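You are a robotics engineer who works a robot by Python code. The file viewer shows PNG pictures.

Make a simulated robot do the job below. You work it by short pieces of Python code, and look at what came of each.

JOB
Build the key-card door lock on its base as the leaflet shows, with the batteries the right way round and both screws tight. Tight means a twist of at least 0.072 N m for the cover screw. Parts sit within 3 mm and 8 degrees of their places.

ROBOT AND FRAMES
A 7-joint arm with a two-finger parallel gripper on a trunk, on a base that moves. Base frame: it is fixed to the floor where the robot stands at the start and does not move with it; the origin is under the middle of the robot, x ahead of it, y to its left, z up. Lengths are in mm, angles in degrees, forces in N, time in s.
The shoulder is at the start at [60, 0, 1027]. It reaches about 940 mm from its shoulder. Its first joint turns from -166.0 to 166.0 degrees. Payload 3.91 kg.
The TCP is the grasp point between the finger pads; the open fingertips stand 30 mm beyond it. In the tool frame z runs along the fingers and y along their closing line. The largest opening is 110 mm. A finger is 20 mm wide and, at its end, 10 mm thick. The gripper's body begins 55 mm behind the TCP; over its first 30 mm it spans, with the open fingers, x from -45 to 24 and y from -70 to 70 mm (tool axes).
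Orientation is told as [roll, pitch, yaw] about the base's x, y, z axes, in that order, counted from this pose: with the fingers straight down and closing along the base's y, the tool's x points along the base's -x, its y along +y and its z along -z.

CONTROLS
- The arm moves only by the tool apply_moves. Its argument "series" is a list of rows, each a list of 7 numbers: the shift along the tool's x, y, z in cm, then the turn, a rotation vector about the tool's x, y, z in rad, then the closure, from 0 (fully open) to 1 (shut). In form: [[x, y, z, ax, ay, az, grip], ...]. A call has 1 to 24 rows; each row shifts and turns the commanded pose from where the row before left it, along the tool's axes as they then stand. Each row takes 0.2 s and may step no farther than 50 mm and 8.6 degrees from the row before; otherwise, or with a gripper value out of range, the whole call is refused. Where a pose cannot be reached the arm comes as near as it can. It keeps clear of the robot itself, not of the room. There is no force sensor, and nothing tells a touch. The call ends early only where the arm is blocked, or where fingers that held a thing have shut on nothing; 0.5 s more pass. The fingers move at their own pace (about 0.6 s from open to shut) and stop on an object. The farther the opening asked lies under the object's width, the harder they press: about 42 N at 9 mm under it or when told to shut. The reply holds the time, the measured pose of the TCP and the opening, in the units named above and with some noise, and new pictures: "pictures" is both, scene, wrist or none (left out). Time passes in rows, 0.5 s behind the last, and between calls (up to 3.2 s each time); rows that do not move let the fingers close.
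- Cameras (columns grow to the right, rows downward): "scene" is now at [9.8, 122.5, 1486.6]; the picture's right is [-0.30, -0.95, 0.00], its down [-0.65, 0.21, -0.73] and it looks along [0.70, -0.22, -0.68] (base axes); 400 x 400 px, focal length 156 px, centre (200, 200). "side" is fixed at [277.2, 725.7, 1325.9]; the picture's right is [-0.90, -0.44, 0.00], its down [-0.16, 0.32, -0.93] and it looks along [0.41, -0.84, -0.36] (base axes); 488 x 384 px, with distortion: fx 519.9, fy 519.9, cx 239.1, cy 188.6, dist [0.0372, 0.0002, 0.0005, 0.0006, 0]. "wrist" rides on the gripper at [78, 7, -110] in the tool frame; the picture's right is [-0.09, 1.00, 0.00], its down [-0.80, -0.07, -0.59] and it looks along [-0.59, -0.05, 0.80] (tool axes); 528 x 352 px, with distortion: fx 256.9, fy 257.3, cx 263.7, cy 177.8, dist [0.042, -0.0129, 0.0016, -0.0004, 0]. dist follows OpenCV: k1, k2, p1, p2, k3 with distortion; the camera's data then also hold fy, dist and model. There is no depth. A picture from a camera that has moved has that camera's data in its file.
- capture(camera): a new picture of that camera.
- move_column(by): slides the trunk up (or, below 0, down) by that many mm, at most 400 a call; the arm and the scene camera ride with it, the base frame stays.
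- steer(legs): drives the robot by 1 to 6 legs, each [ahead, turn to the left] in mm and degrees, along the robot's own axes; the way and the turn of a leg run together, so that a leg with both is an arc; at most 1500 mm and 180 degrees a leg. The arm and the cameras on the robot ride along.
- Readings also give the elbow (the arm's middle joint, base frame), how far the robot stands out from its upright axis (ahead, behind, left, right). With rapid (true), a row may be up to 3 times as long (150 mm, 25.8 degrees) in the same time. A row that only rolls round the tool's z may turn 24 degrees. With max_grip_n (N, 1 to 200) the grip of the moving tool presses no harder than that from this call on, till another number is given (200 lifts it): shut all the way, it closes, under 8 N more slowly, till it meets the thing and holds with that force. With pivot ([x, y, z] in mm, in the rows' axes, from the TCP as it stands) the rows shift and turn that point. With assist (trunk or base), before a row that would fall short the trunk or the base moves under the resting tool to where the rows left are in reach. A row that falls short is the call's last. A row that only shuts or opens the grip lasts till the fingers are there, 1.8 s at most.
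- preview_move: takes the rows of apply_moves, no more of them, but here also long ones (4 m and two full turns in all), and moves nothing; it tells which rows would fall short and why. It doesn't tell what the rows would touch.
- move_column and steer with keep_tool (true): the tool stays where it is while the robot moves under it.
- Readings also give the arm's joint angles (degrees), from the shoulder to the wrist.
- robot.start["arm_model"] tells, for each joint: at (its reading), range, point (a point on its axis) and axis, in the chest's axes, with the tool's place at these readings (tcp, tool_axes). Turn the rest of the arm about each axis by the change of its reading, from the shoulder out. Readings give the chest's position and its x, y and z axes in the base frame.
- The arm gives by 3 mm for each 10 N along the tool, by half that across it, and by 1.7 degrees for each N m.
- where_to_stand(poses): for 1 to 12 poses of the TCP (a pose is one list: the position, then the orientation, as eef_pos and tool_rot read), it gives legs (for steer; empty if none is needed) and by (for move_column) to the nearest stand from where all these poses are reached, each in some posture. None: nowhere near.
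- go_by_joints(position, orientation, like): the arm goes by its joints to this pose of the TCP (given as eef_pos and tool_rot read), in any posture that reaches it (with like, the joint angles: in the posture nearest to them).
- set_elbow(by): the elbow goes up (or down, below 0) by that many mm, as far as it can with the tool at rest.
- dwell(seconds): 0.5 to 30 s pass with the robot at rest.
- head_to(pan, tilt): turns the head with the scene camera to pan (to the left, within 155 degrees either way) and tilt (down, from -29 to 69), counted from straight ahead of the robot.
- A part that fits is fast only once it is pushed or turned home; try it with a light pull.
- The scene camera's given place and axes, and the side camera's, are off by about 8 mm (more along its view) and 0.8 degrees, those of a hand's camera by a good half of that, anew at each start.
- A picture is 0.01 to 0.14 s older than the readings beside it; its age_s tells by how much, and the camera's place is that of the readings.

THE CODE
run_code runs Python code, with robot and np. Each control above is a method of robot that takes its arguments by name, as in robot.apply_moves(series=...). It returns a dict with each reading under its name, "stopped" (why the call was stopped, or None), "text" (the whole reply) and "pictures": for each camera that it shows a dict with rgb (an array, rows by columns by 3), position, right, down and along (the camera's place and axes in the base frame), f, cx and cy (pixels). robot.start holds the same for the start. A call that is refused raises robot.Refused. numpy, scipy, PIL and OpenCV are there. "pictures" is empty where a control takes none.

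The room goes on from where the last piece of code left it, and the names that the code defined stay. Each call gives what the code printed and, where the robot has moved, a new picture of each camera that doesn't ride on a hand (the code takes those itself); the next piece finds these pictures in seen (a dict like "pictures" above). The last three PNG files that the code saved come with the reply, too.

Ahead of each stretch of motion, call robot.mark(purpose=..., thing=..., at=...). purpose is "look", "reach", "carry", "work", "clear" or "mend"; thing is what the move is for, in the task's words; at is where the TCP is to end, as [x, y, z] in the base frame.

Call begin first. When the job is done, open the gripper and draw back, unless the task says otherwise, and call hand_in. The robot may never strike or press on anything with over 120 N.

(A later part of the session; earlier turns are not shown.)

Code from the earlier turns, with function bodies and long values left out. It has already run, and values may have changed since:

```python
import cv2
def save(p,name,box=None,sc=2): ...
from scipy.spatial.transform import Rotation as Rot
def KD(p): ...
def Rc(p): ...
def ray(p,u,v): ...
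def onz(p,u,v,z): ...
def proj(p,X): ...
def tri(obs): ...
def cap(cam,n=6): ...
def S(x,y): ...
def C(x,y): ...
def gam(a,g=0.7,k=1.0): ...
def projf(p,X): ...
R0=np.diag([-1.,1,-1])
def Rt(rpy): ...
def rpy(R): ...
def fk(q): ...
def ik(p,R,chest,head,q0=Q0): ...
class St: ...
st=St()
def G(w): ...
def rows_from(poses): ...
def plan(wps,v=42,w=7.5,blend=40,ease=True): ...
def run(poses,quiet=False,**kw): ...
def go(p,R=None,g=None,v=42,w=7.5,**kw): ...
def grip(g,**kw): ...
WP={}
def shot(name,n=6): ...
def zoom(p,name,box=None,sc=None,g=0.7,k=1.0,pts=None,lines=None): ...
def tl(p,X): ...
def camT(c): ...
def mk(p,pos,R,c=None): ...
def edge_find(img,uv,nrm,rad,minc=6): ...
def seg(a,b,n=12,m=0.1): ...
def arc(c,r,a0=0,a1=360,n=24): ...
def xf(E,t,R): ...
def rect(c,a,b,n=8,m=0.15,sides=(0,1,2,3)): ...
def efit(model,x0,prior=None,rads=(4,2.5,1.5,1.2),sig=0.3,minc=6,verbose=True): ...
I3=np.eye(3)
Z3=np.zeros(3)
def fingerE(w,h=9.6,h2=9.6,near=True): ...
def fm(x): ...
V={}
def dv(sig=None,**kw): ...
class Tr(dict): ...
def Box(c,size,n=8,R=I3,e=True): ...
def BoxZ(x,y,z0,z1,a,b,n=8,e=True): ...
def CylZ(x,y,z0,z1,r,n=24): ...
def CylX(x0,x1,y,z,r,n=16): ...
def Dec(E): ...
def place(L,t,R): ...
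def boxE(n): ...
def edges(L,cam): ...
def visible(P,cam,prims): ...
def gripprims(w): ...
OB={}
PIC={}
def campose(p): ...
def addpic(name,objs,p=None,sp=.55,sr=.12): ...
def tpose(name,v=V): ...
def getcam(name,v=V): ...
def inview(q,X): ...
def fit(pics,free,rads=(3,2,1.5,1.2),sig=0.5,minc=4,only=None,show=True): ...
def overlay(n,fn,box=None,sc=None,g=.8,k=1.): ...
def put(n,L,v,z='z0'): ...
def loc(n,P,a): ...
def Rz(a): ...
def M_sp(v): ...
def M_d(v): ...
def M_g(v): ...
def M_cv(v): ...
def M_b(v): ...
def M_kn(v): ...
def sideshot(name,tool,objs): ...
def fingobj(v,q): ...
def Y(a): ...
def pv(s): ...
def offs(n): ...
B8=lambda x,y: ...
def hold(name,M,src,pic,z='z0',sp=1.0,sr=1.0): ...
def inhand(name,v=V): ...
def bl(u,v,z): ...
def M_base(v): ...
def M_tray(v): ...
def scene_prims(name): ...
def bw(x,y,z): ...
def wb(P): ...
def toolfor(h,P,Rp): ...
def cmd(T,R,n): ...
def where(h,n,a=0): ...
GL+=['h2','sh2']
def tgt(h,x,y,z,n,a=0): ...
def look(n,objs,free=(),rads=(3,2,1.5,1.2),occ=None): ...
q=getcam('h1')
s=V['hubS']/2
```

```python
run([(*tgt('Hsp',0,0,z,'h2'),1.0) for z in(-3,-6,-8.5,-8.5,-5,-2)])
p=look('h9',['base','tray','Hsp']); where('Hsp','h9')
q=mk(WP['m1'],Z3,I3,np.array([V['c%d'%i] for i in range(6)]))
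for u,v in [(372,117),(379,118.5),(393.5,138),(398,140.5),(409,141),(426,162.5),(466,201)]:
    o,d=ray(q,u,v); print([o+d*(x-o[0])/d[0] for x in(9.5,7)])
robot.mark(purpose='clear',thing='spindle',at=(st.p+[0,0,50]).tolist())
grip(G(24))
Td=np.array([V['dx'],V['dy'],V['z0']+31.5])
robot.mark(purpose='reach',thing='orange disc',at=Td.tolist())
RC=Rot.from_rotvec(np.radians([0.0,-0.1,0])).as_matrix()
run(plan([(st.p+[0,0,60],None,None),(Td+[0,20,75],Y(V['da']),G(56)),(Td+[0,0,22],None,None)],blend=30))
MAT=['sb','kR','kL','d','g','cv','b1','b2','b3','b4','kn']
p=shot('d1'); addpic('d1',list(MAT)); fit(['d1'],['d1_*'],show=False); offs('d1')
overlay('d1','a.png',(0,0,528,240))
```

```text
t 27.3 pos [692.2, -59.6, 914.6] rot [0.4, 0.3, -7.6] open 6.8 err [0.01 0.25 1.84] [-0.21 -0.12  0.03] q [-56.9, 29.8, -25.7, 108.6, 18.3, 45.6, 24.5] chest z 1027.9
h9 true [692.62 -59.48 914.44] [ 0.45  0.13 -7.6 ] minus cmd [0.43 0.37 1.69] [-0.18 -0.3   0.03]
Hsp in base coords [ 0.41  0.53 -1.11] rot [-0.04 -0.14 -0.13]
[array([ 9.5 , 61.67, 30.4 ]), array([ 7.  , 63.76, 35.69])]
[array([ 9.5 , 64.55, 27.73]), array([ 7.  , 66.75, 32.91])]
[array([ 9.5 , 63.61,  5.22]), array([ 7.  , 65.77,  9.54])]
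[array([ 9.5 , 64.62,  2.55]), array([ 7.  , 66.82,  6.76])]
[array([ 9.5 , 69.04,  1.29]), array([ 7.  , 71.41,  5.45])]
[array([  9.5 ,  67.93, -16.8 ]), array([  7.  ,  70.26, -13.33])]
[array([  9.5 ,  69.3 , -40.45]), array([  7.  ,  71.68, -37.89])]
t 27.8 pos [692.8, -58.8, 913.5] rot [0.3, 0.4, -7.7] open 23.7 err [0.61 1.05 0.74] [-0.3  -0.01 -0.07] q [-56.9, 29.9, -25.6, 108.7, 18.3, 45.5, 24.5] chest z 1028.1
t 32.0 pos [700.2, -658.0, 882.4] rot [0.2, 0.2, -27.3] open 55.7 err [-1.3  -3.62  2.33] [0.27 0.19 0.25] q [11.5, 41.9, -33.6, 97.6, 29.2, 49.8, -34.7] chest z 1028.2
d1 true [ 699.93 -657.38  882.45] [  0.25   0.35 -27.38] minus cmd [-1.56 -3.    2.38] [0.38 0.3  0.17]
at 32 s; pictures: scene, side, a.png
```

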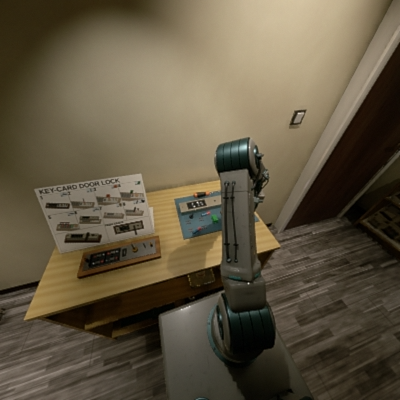

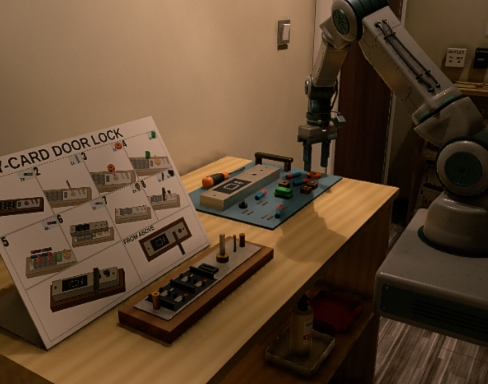

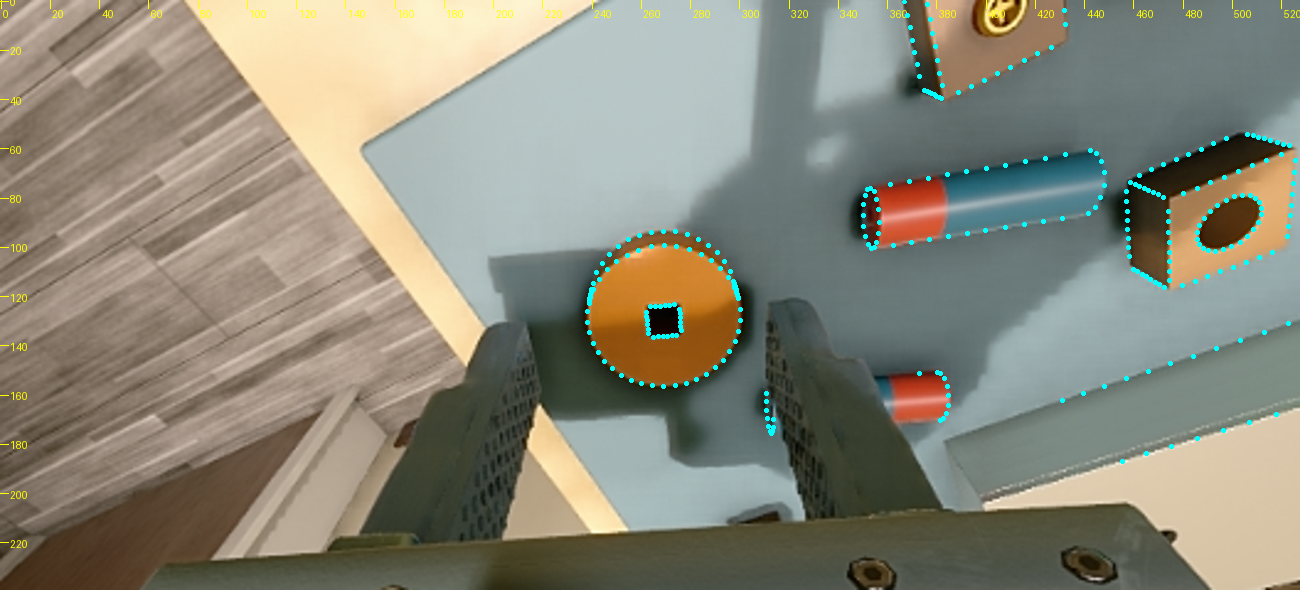

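```python
GL+=['d1']; fit(GL,lambda k:True,rads=(1.5,1.2),show=False); pv('z0 zp Bx By Ba dx dy da dH dR dS c0 c1 c2 c3 c4 c5'); offs('d1')
def Y(a): return Rt([0,0,a])
def grasp(T,R,n,g=None,v=12,**kw):
    ps=plan([(*cmd(T,R,n),g)],v=v); ps.append((ps[-1][0],ps[-1][1],ps[-1][2])); ps.append((ps[-1][0],ps[-1][1],1.0)); return run(ps,**kw)
grasp(np.array([V['dx'],V['dy'],V['z0']+31.8]),Y(V['da']),'d1')
p=look('d2',list(MAT)); overlay('d2','a.png',(150,50,400,220))
```

```text
z0=826.67 zp=847.22 Bx=693.42 By=-60.25 Ba=-6.72 dx=701.72 dy=-653.79 da=-28.16 dH=10.79 dR=19.99 dS=8.68 c0=-3.69 c1=0.51 c2=3.20 c3=0.36 c4=-0.11 c5=0.23
d1 true [ 700.28 -656.93  882.07] [  0.29   0.29 -27.32] minus cmd [-1.21 -2.55  2.  ] [0.39 0.23 0.23]
t 34.0 pos [702.9, -651.9, 858.4] rot [0.0, -0.5, -28.7] open 38.3 err [-0.03 -0.66  1.93] [ 0.15 -0.21 -0.31] q [10.5, 44.0, -33.9, 99.0, 32.3, 46.6, -35.3] chest z 1027.9
d2 true [ 701.53 -652.48  859.62] [ -0.11   0.11 -28.71] minus cmd [-1.4  -1.24  3.15] [ 0.35  0.37 -0.32]
at 34 s; pictures: scene, side, a.png
```

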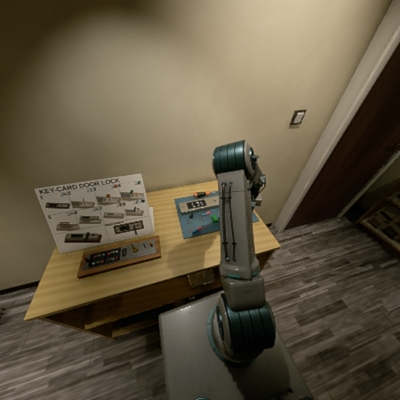

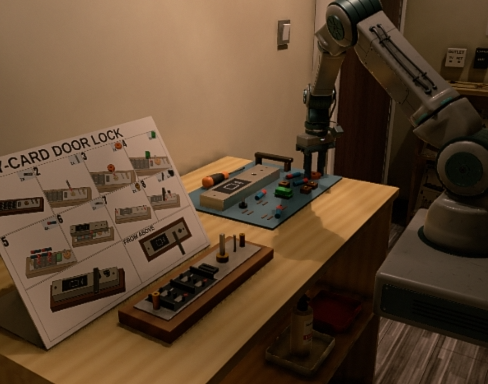

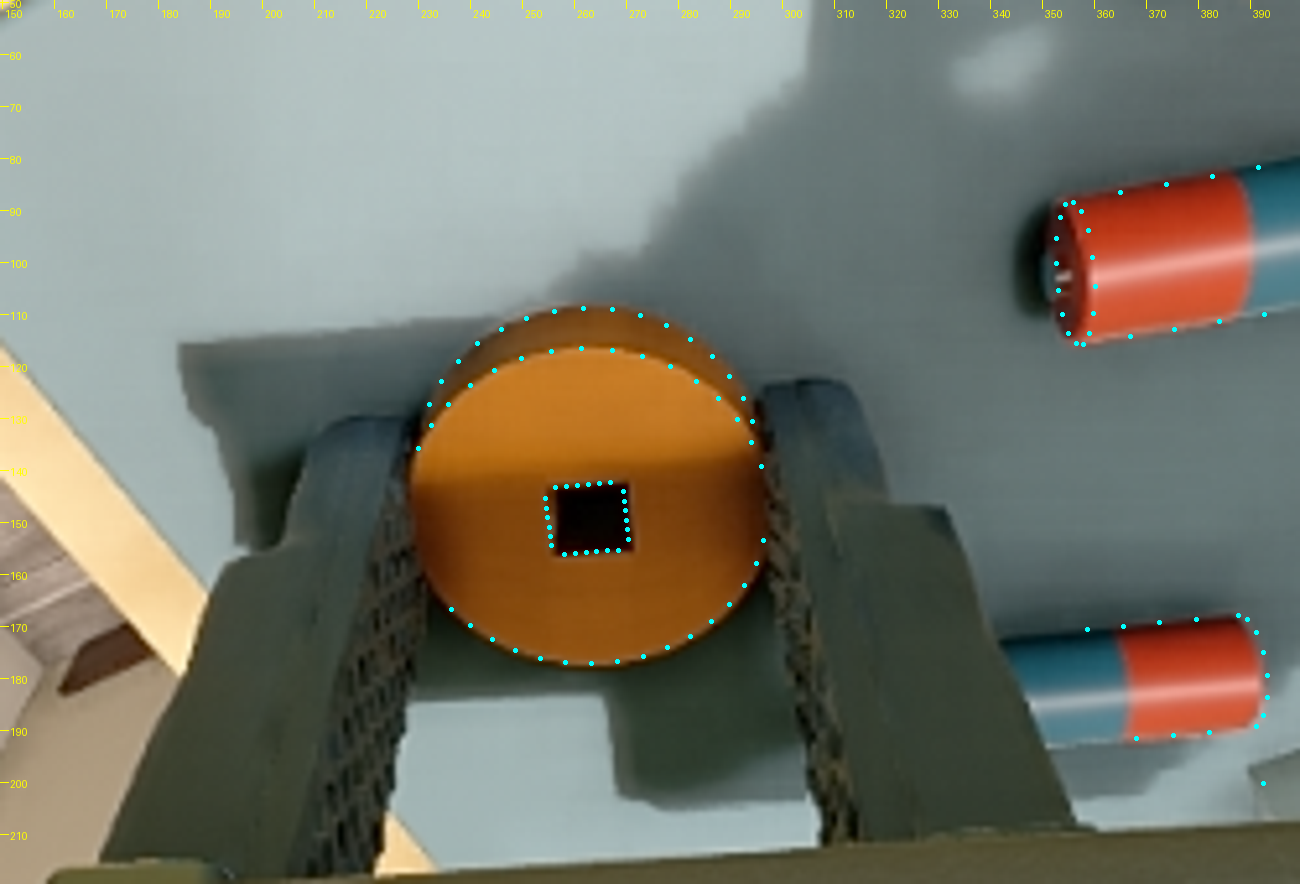

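```python
def regrab(h,M,src,pic,**kw):
    """fit the tool pose without src, then src where the fingers have pushed it"""
    if src in PIC[pic]['objs']: PIC[pic]['objs'].remove(src)
    PIC[pic]['occ']=[src]; fit([pic],[pic+'_*'],rads=(1.5,1.2),show=False); PIC[pic]['occ']=[]
    n=src+'G'; loc(n,[V[src+'x'],V[src+'y']],V[src+'a']); OB[n]=lambda v,q:put(n,M(v),v); PIC[pic]['objs'].append(n)
    fit([pic],[n+'x',n+'y',n+'a'],show=False); hold(h,M,n,pic,**kw); offs(pic); t,R=inhand(h); print('in hand',t,np.degrees(Rot.from_matrix(R0@R).as_rotvec()))
regrab('Hd',M_d,'d','d2')
dv(1,Sx=0,Sy=0,Sa=0,ST=55.3)
OB['S']=lambda v,q:put('B',place([BoxZ(0,0,0,v['ST'],8,8,(6,6,16))],[v['Sx'],v['Sy'],0],Rz(v['Sa'])),v,'zp')
T,R=tgt('Hd',0,0,60,'h2')
robot.mark(purpose='carry',thing='orange disc',at=tgt('Hd',0,0,12,'h2')[0].tolist())
run(plan([(st.p+[0,0,70],None,None),(T+[0,0,30],R,None),(T,R,None)],blend=35))
p=shot('d3'); addpic('d3',['base','tray','S','Hd']); sideshot('sd3','d3',['fing','Hd','S','base']); PIC['sd3']['occ']=['tray']
fit(['d3'],['d3_*'],show=False,rads=(4,3,2,1.5)); fit(['d3','sd3'],['d3_*','Hd_*','ST'],show=False,rads=(1.5,1.2)); offs('d3'); where('Hd','d3'); pv('ST Hd_0 Hd_1 Hd_2 Hd_3 Hd_4 Hd_5')
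overlay('d3','a.png',(100,0,528,220)); overlay('sd3','c.png',(195,205,250,270))
```

```text
d2 true [ 702.69 -651.6   857.72] [  0.07  -0.61 -28.65] minus cmd [-0.24 -0.36  1.25] [ 0.16 -0.34 -0.26]
in hand [ 0.28 -0.58 31.04] [-0.06  0.61  0.97]
t 38.2 pos [693.4, -60.9, 937.3] rot [0.1, -0.3, -8.0] open 38.3 err [ 0.09 -1.38 -0.16] [-0.07  0.14 -0.14] q [-58.2, 27.6, -27.1, 107.8, 16.3, 48.1, 26.6] chest z 1027.8
d3 true [694.08 -60.59 938.27] [ 0.08 -0.44 -8.03] minus cmd [ 0.77 -1.08  0.81] [-0.11  0.01 -0.18]
Hd in base coords [ 0.49 -0.8  60.12] rot [ 0.05  0.61 -0.46]
ST=55.30 Hd_0=0.43 Hd_1=-0.58 Hd_2=30.92 Hd_3=-0.03 Hd_4=0.44 Hd_5=0.12
at 38 s; pictures: scene, side, a.png, c.png
```

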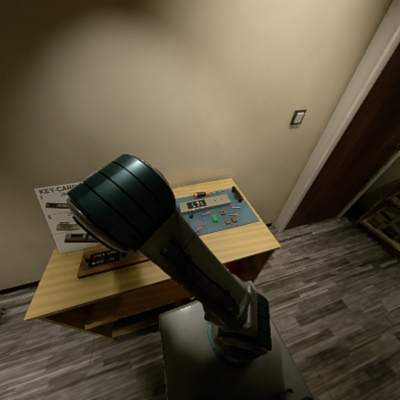

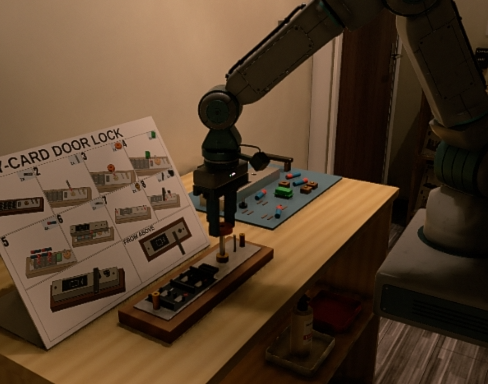

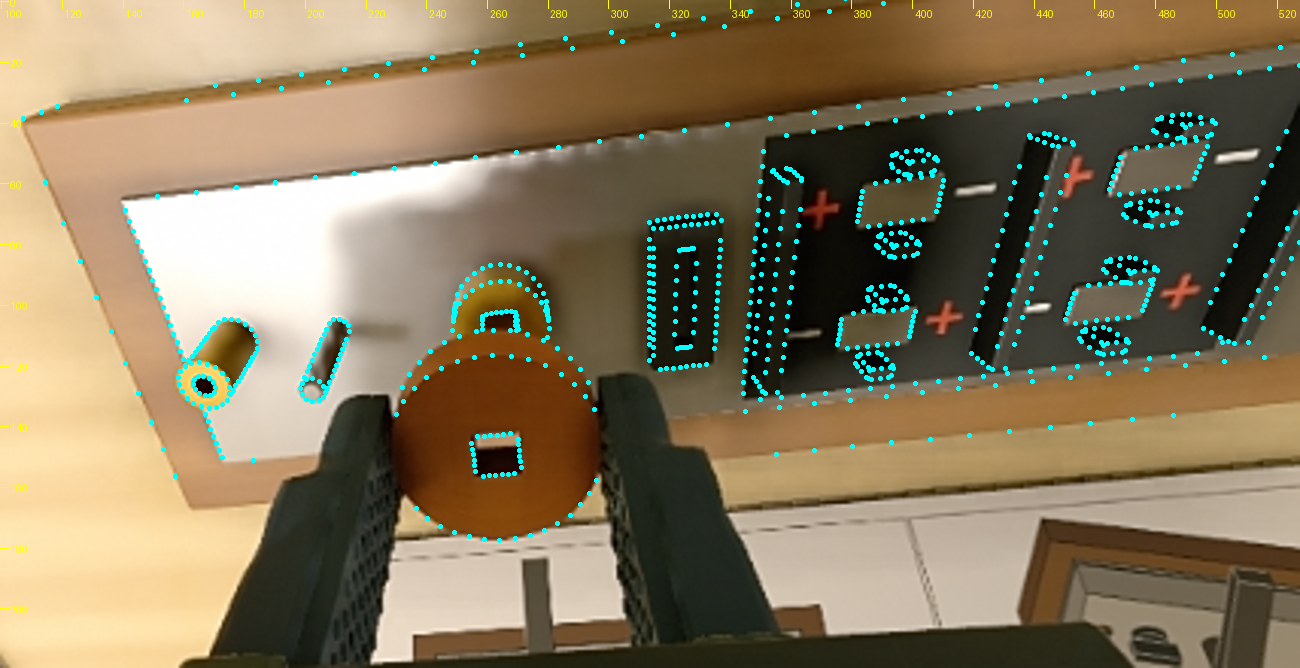

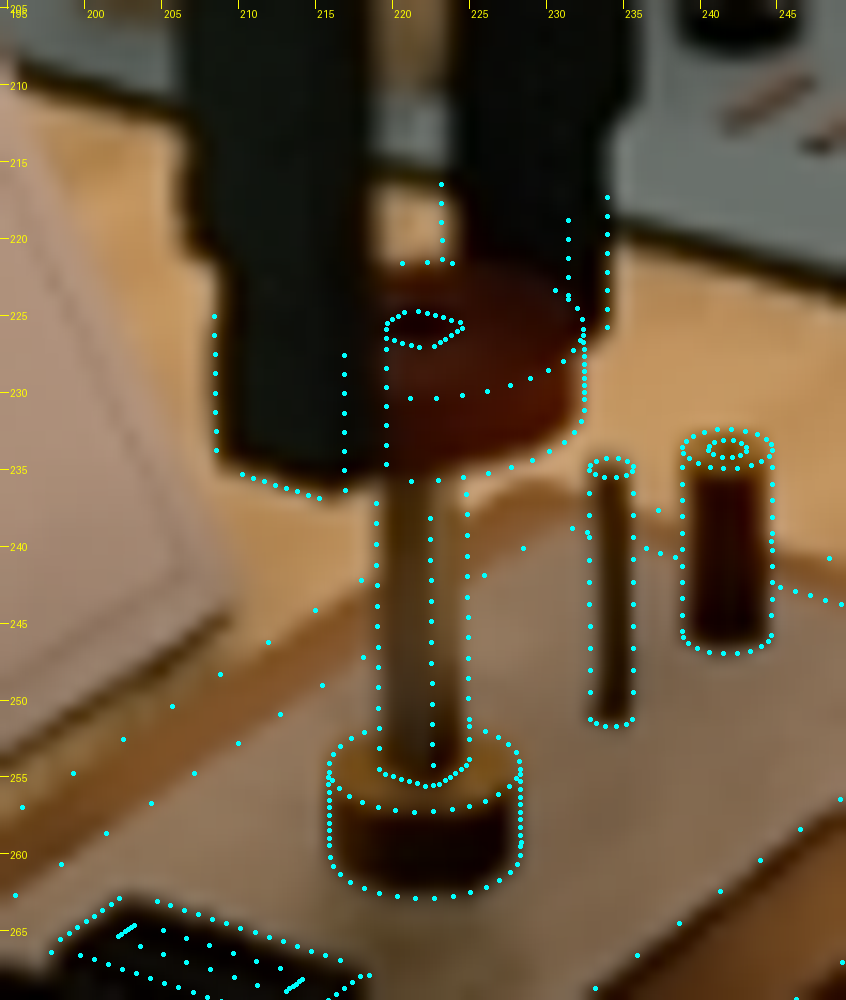

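```python
run([(*tgt('Hd',0,0,z,'d3'),1.0) for z in(58,56.5,55,53,50,47)])
p=look('d4',['base','tray','S','Hd']); where('Hd','d4'); overlay('d4','a.png',(205,85,325,190))
```

```text
t 39.8 pos [693.8, -57.4, 925.3] rot [0.0, -0.8, -7.5] open 38.3 err [1.21 1.2  0.96] [-0.12  0.26 -0.1 ] q [-58.2, 28.7, -26.6, 108.4, 16.6, 46.1, 26.3] chest z 1027.8
d4 true [693.76 -58.56 926.08] [ 0.02 -1.06 -7.59] minus cmd [1.17 0.03 1.74] [-0.13  0.01 -0.19]
Hd in base coords [ 0.28  1.13 47.93] rot [-0.02 -0.01 -0.01]
at 40 s; pictures: scene, side, a.png
```

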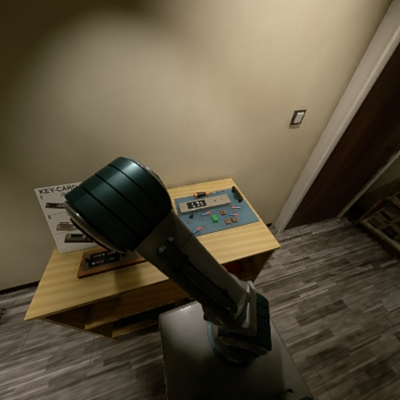

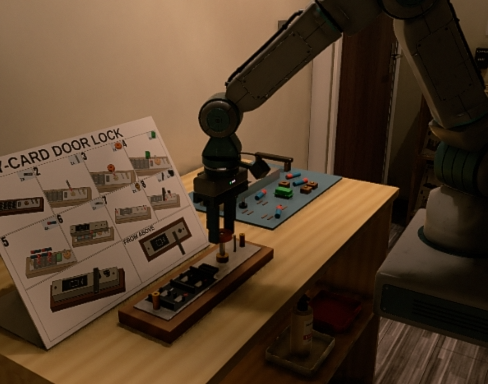

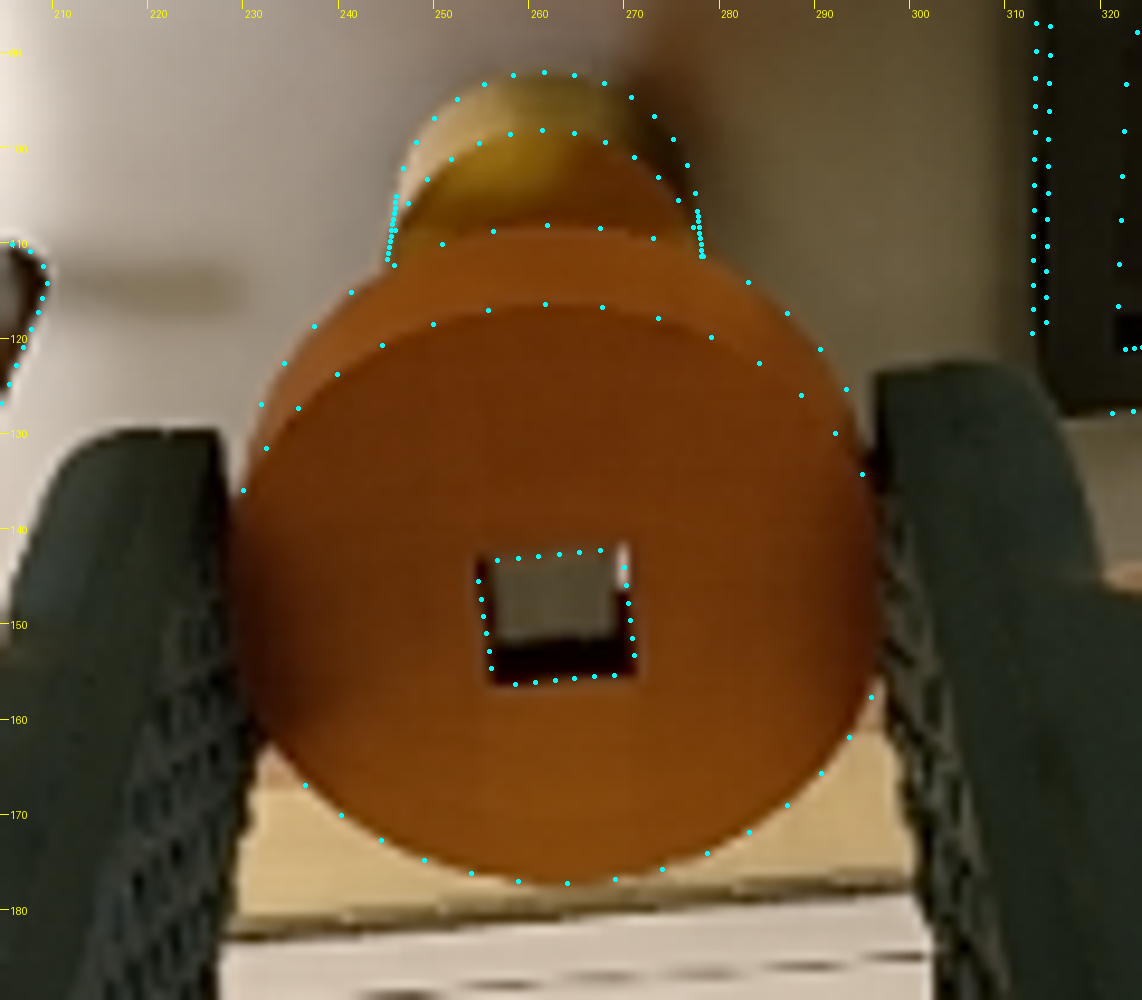

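```python
robot.mark(purpose='work',thing='orange disc',at=tgt('Hd',0,0,12,'d4')[0].tolist())
run([(*tgt('Hd',0.1,0.2,z,'d4'),1.0) for z in(45,40,34,28,22,17,13.5,11,9,7)])
p=look('d5',['base','tray','S','Hd'],['ST']); where('Hd','d5'); pv('ST'); overlay('d5','a.png',(150,70,380,210))
```

```text
t 41.9 pos [693.3, -58.9, 889.8] rot [0.3, -1.0, -7.7] open 38.3 err [0.99 0.62 6.39] [ 0.13  0.02 -0.31] q [-56.3, 32.0, -24.4, 109.9, 18.9, 41.0, 24.4] chest z 1026.3
d5 true [693.83 -58.86 890.11] [ 0.31 -1.3  -7.62] minus cmd [1.53 0.65 6.7 ] [ 0.1  -0.28 -0.23]
Hd in base coords [ 0.52  1.   11.96] rot [ 0.26 -0.26 -0.04]
ST=55.20
at 42 s; pictures: scene, side, a.png
```

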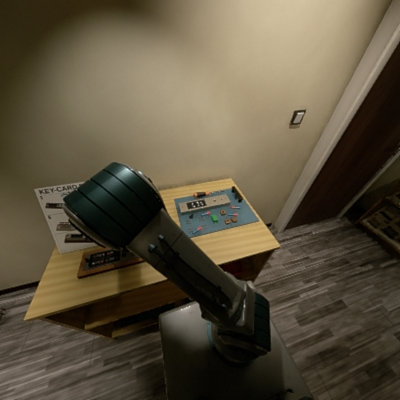

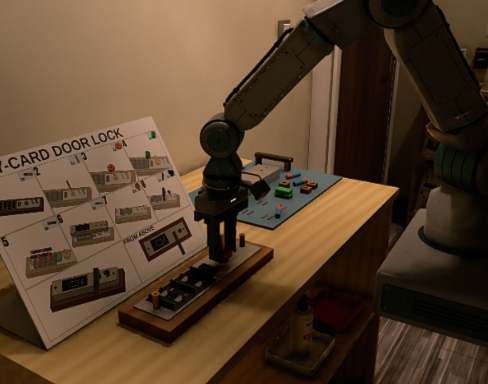

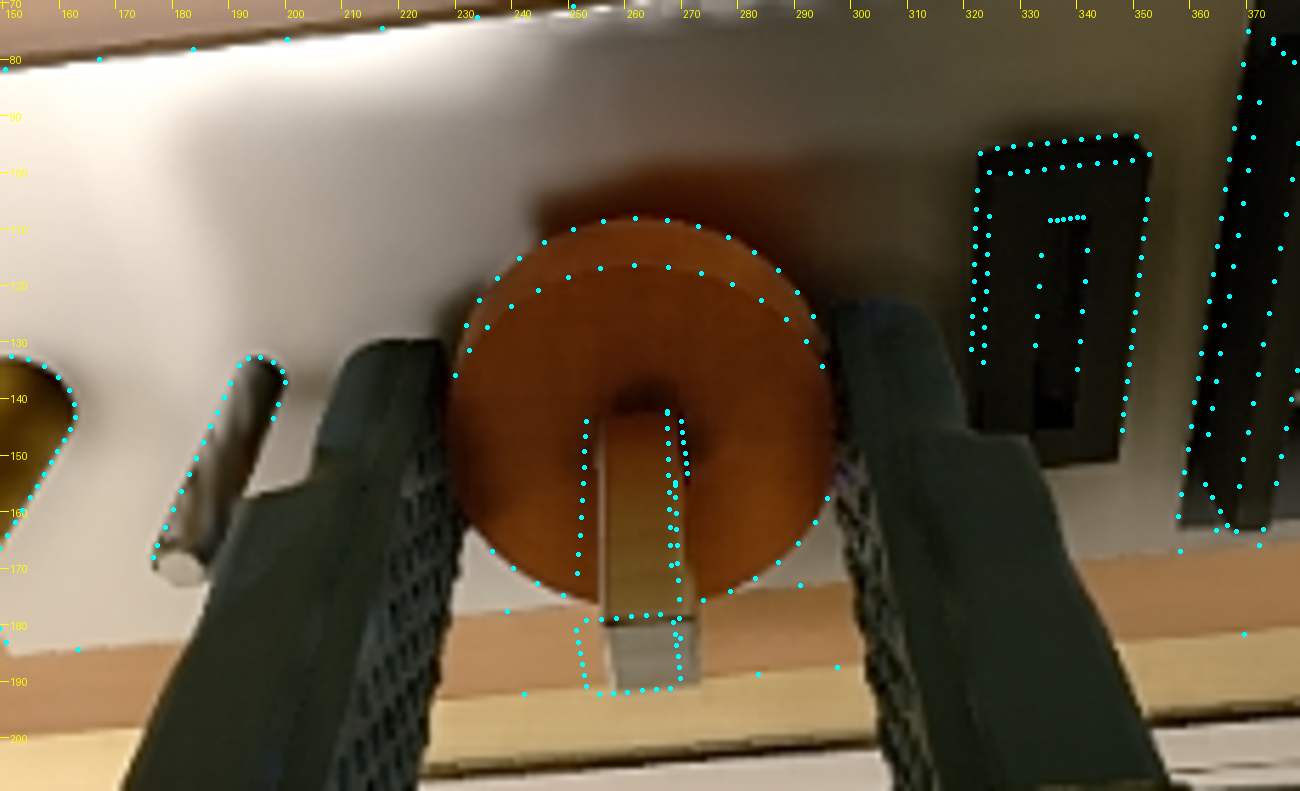

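```python
dv(3,Srx=-2,Sry=0)
OB['S']=lambda v,q:put('B',place([BoxZ(0,0,-6,v['ST']-6,7.8,7.8,(6,6,16))],[v['Sx'],v['Sy'],6],cv2.Rodrigues(np.radians([v['Srx'],v['Sry'],v['Sa']]))[0]),v,'zp')
run([(*tgt('Hd',x,y,z,'d4'),1.0) for x,y,z in((0,0,10.5),(-.2,-.6,12.6),(-.3,-1.1,12.6))])
V['Srx']=-1
p=look('d6',['base','tray','S','Hd'],['Srx','Sry']); where('Hd','d6'); pv('ST Srx Sry'); overlay('d6','a.png',(150,70,380,210))
```

```text
t 42.6 pos [691.5, -58.1, 889.3] rot [0.5, -1.1, -7.6] open 38.3 err [-0.26  2.66  0.29] [ 0.32 -0.1  -0.21] q [-56.5, 31.6, -24.4, 110.3, 18.8, 40.7, 24.4] chest z 1027.4
d6 true [692.51 -58.68 890.15] [ 0.27 -1.39 -7.59] minus cmd [0.75 2.08 1.14] [ 0.05 -0.36 -0.2 ]
Hd in base coords [-0.78  1.01 12.  ] rot [ 0.23 -0.34 -0.01]
ST=55.20 Srx=-2.11 Sry=0.14
at 43 s; pictures: scene, side, a.png
```

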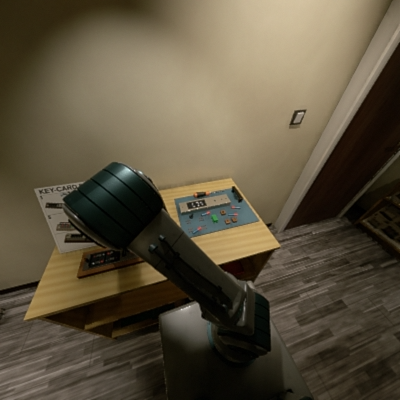

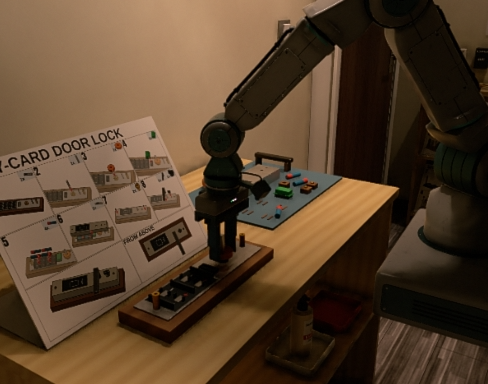

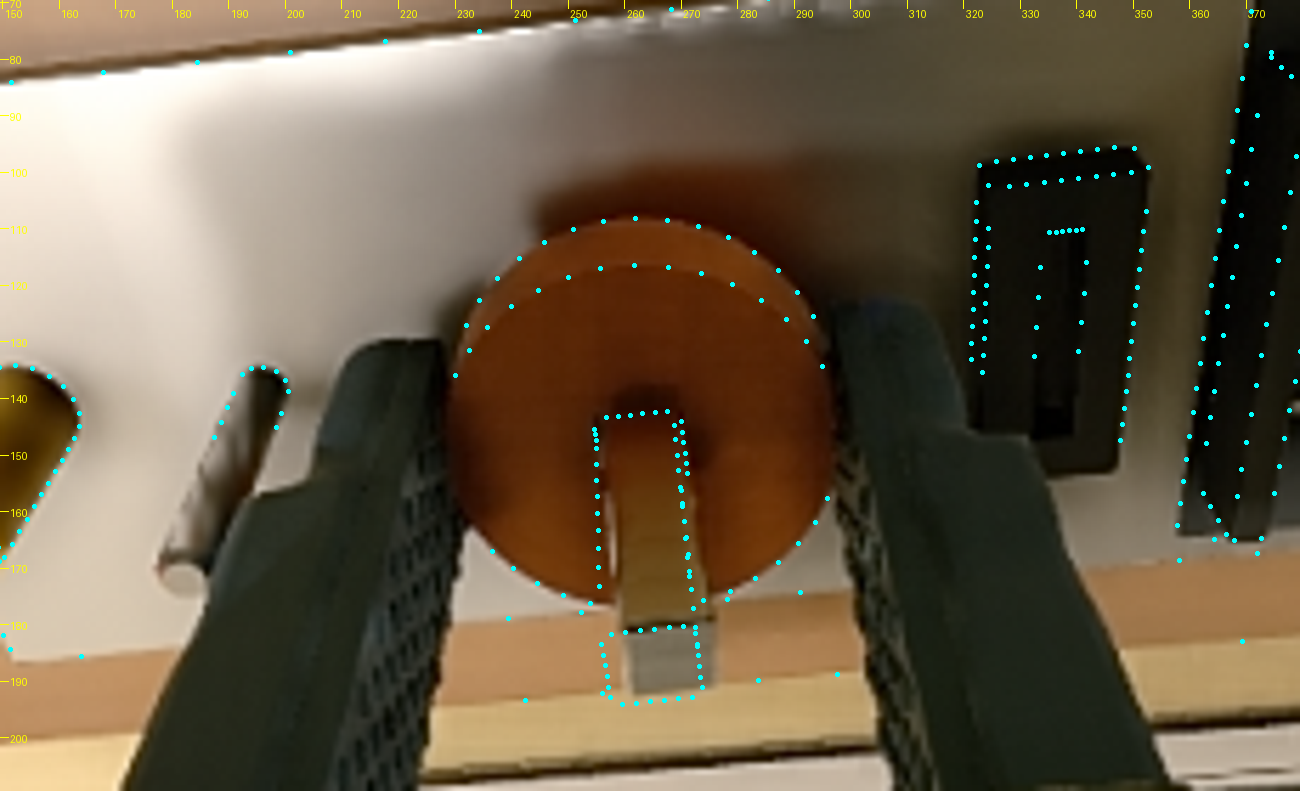

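```python
run([(*tgt('Hd',x,y,z,'d4'),1.0) for x,y,z in((0.1,-1.7,12.6),(0.5,-2.3,12.6))])
V['Srx']=-1
p=look('d7',['base','tray','S','Hd'],['Srx','Sry'],rads=(4,3,2,1.5,1.2)); where('Hd','d7'); pv('ST Srx Sry'); overlay('d7','a.png',(150,70,380,210))
sideshot('sd7','d7',['fing','Hd','S','base','tray']); overlay('sd7','b.png',(110,200,280,350))
```

```text
t 43.5 pos [692.4, -61.6, 889.2] rot [0.4, -1.0, -7.5] open 38.3 err [-0.01  0.44  0.19] [ 0.23  0.01 -0.11] q [-56.0, 31.6, -24.2, 110.4, 18.9, 40.8, 24.0] chest z 1027.6
d7 true [692.84 -60.76 890.23] [ 0.43 -1.15 -7.55] minus cmd [0.43 1.29 1.22] [ 0.24 -0.14 -0.16]
Hd in base coords [-0.33 -0.93 12.08] rot [ 0.38 -0.1   0.03]
ST=55.20 Srx=1.45 Sry=0.84
at 43 s; pictures: scene, side, a.png, b.png
```

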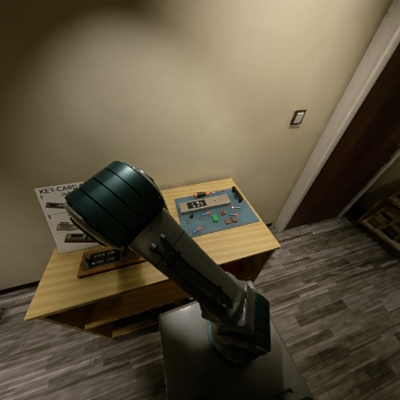

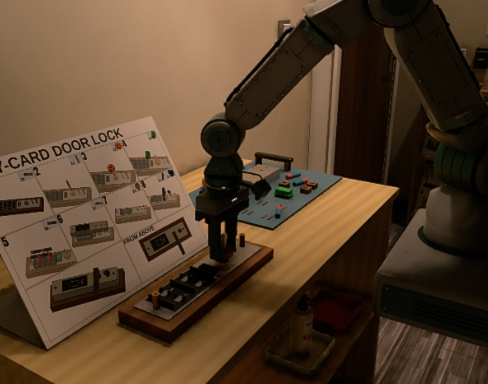

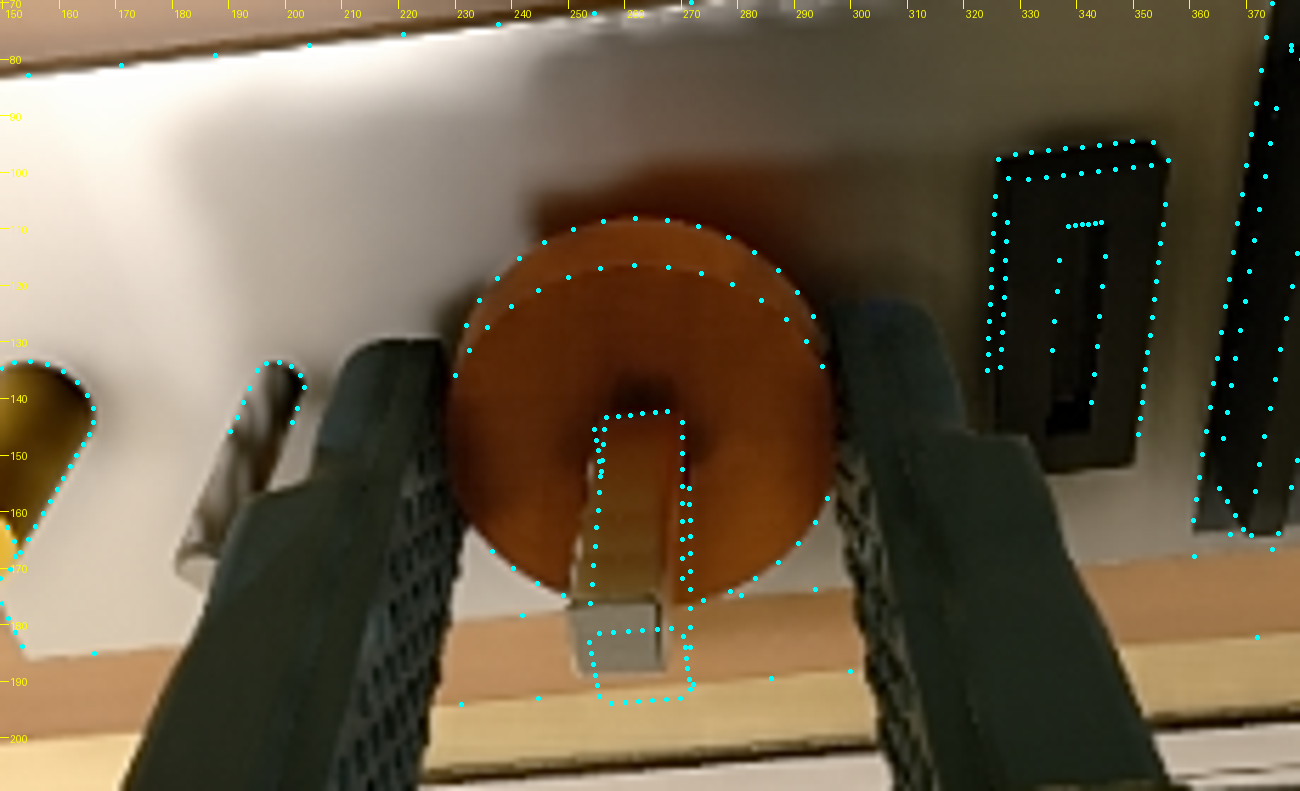

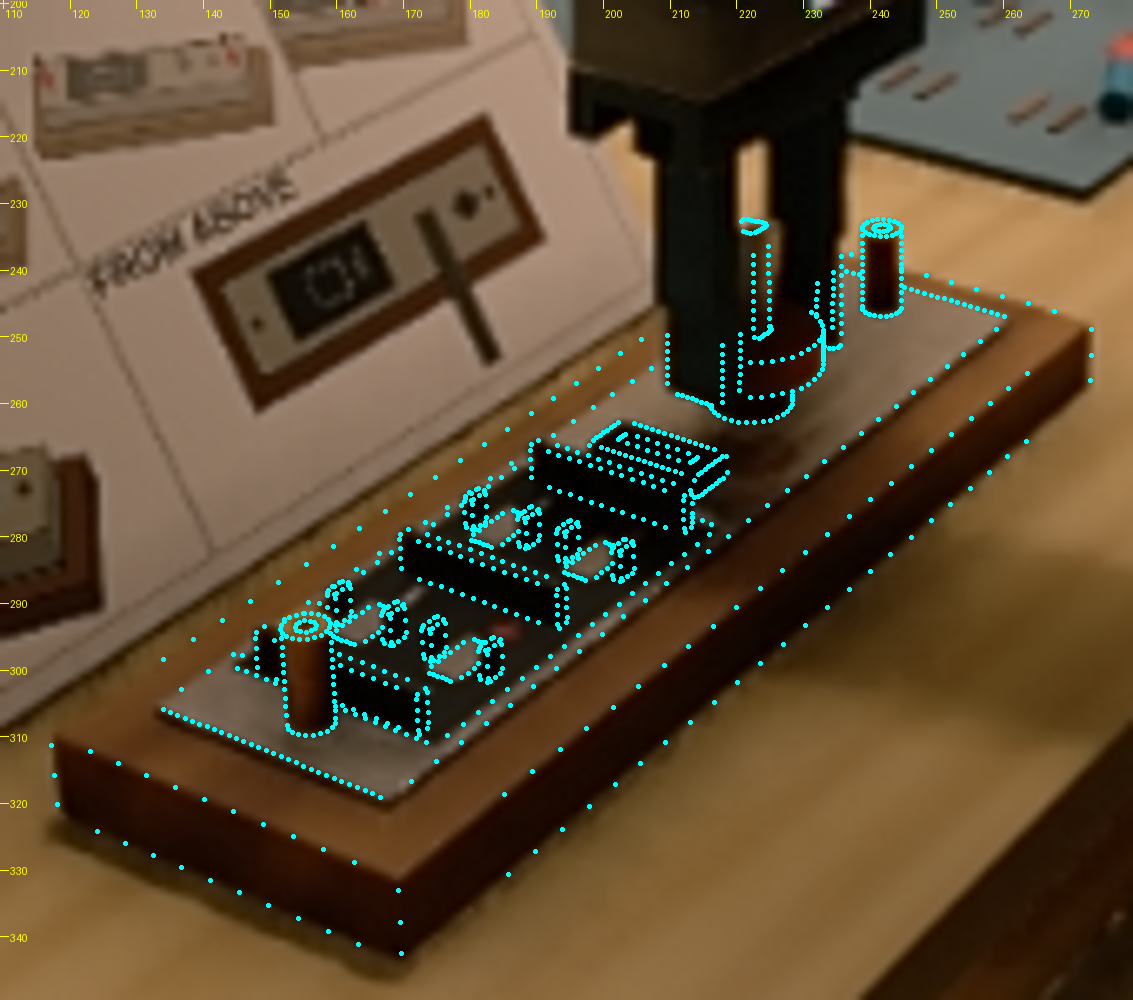

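```python
robot.mark(purpose='clear',thing='orange disc',at=(st.p+[0,0,70]).tolist())
grip(G(46))
dv(1,Dx=0,Dy=-.5,Da=0)
OB['D']=lambda v,q:put('B',place([CylZ(0,0,0,v['dH'],v['dR'],40)],[v['Dx'],v['Dy'],12],I3),v,'zp')
p=look('d8',['base','tray','D'],['Dx','Dy'],occ=['S']); pv('Dx Dy'); PIC['d8']['objs'].append('S'); V['Srx']=V['Sry']=0; overlay('d8','a.png',(150,70,380,210))
```

```text
t 44.0 pos [692.6, -61.8, 889.1] rot [0.4, -1.0, -7.5] open 46.4 err [0.19 0.24 0.09] [ 0.23  0.01 -0.11] q [-56.0, 31.6, -24.2, 110.4, 18.9, 40.8, 24.0] chest z 1027.6
d8 true [693.01 -61.02 890.12] [ 0.45 -1.19 -7.6 ] minus cmd [0.6  1.02 1.11] [ 0.26 -0.19 -0.21]
Dx=-0.11 Dy=-0.60
at 44 s; pictures: scene, side, a.png
```

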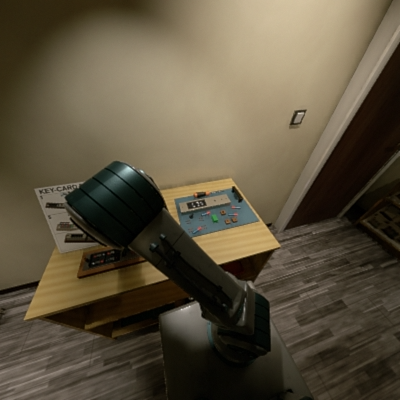

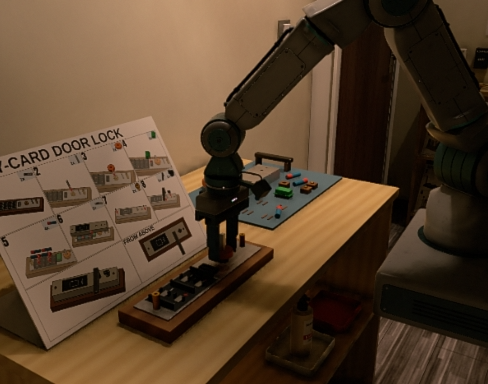

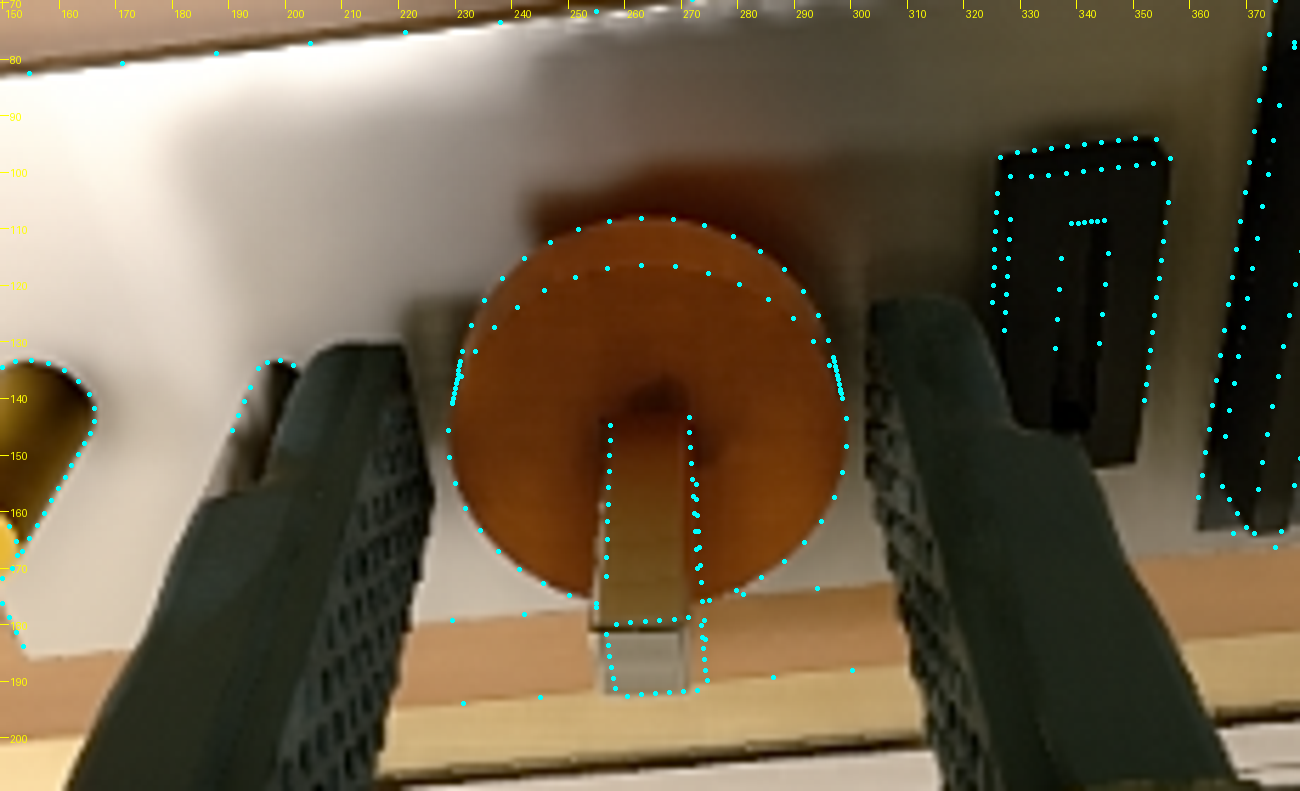

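```python
zoom(WP['h1'],'b.png',(0,140,50,210),g=.6)
st.off=np.array([0.4,0.1,1.2]); RO=Rot.from_rotvec(np.radians([0.05,-0.08,-0.08])).as_matrix()
def cmd0(T,R): return np.array(T)-st.off,RO.T@R
def settle(ps,n=1): return ps+[ps[-1]]*n
Tg=np.array([V['gx'],V['gy'],V['z0']+30+11.5])
robot.mark(purpose='reach',thing='green board',at=Tg.tolist())
T,R=cmd0(Tg,Y(V['ga']+90))
ps=plan([(st.p+[0,0,62],None,None),(T+[0,0,65],R,G(56)),(T+[0,0,22],None,None)],blend=22,w=8.3); print(len(ps))
run(settle(ps))
MAT.remove('d')
p=look('g1',list(MAT),rads=(5,3,2,1.5,1.2)); overlay('g1','a.png',(0,0,528,240)); zoom(p,'c.png',(190,80,340,180),g=.7)
```

```text
16
t 47.9 pos [727.3, -471.6, 890.3] rot [0.1, -0.2, 83.3] open 56.3 err [ 2.08 -1.4   1.33] [ 0.26 -0.   -0.19] q [4.2, 29.2, -13.6, 112.3, 10.5, 39.8, -111.8] chest z 1027.6
g1 true [ 726.39 -471.86  889.26] [ 0.15 -0.01 83.41] minus cmd [ 1.17 -1.66  0.28] [ 0.08  0.07 -0.08]
at 48 s; pictures: scene, side, b.png, a.png, c.png
```

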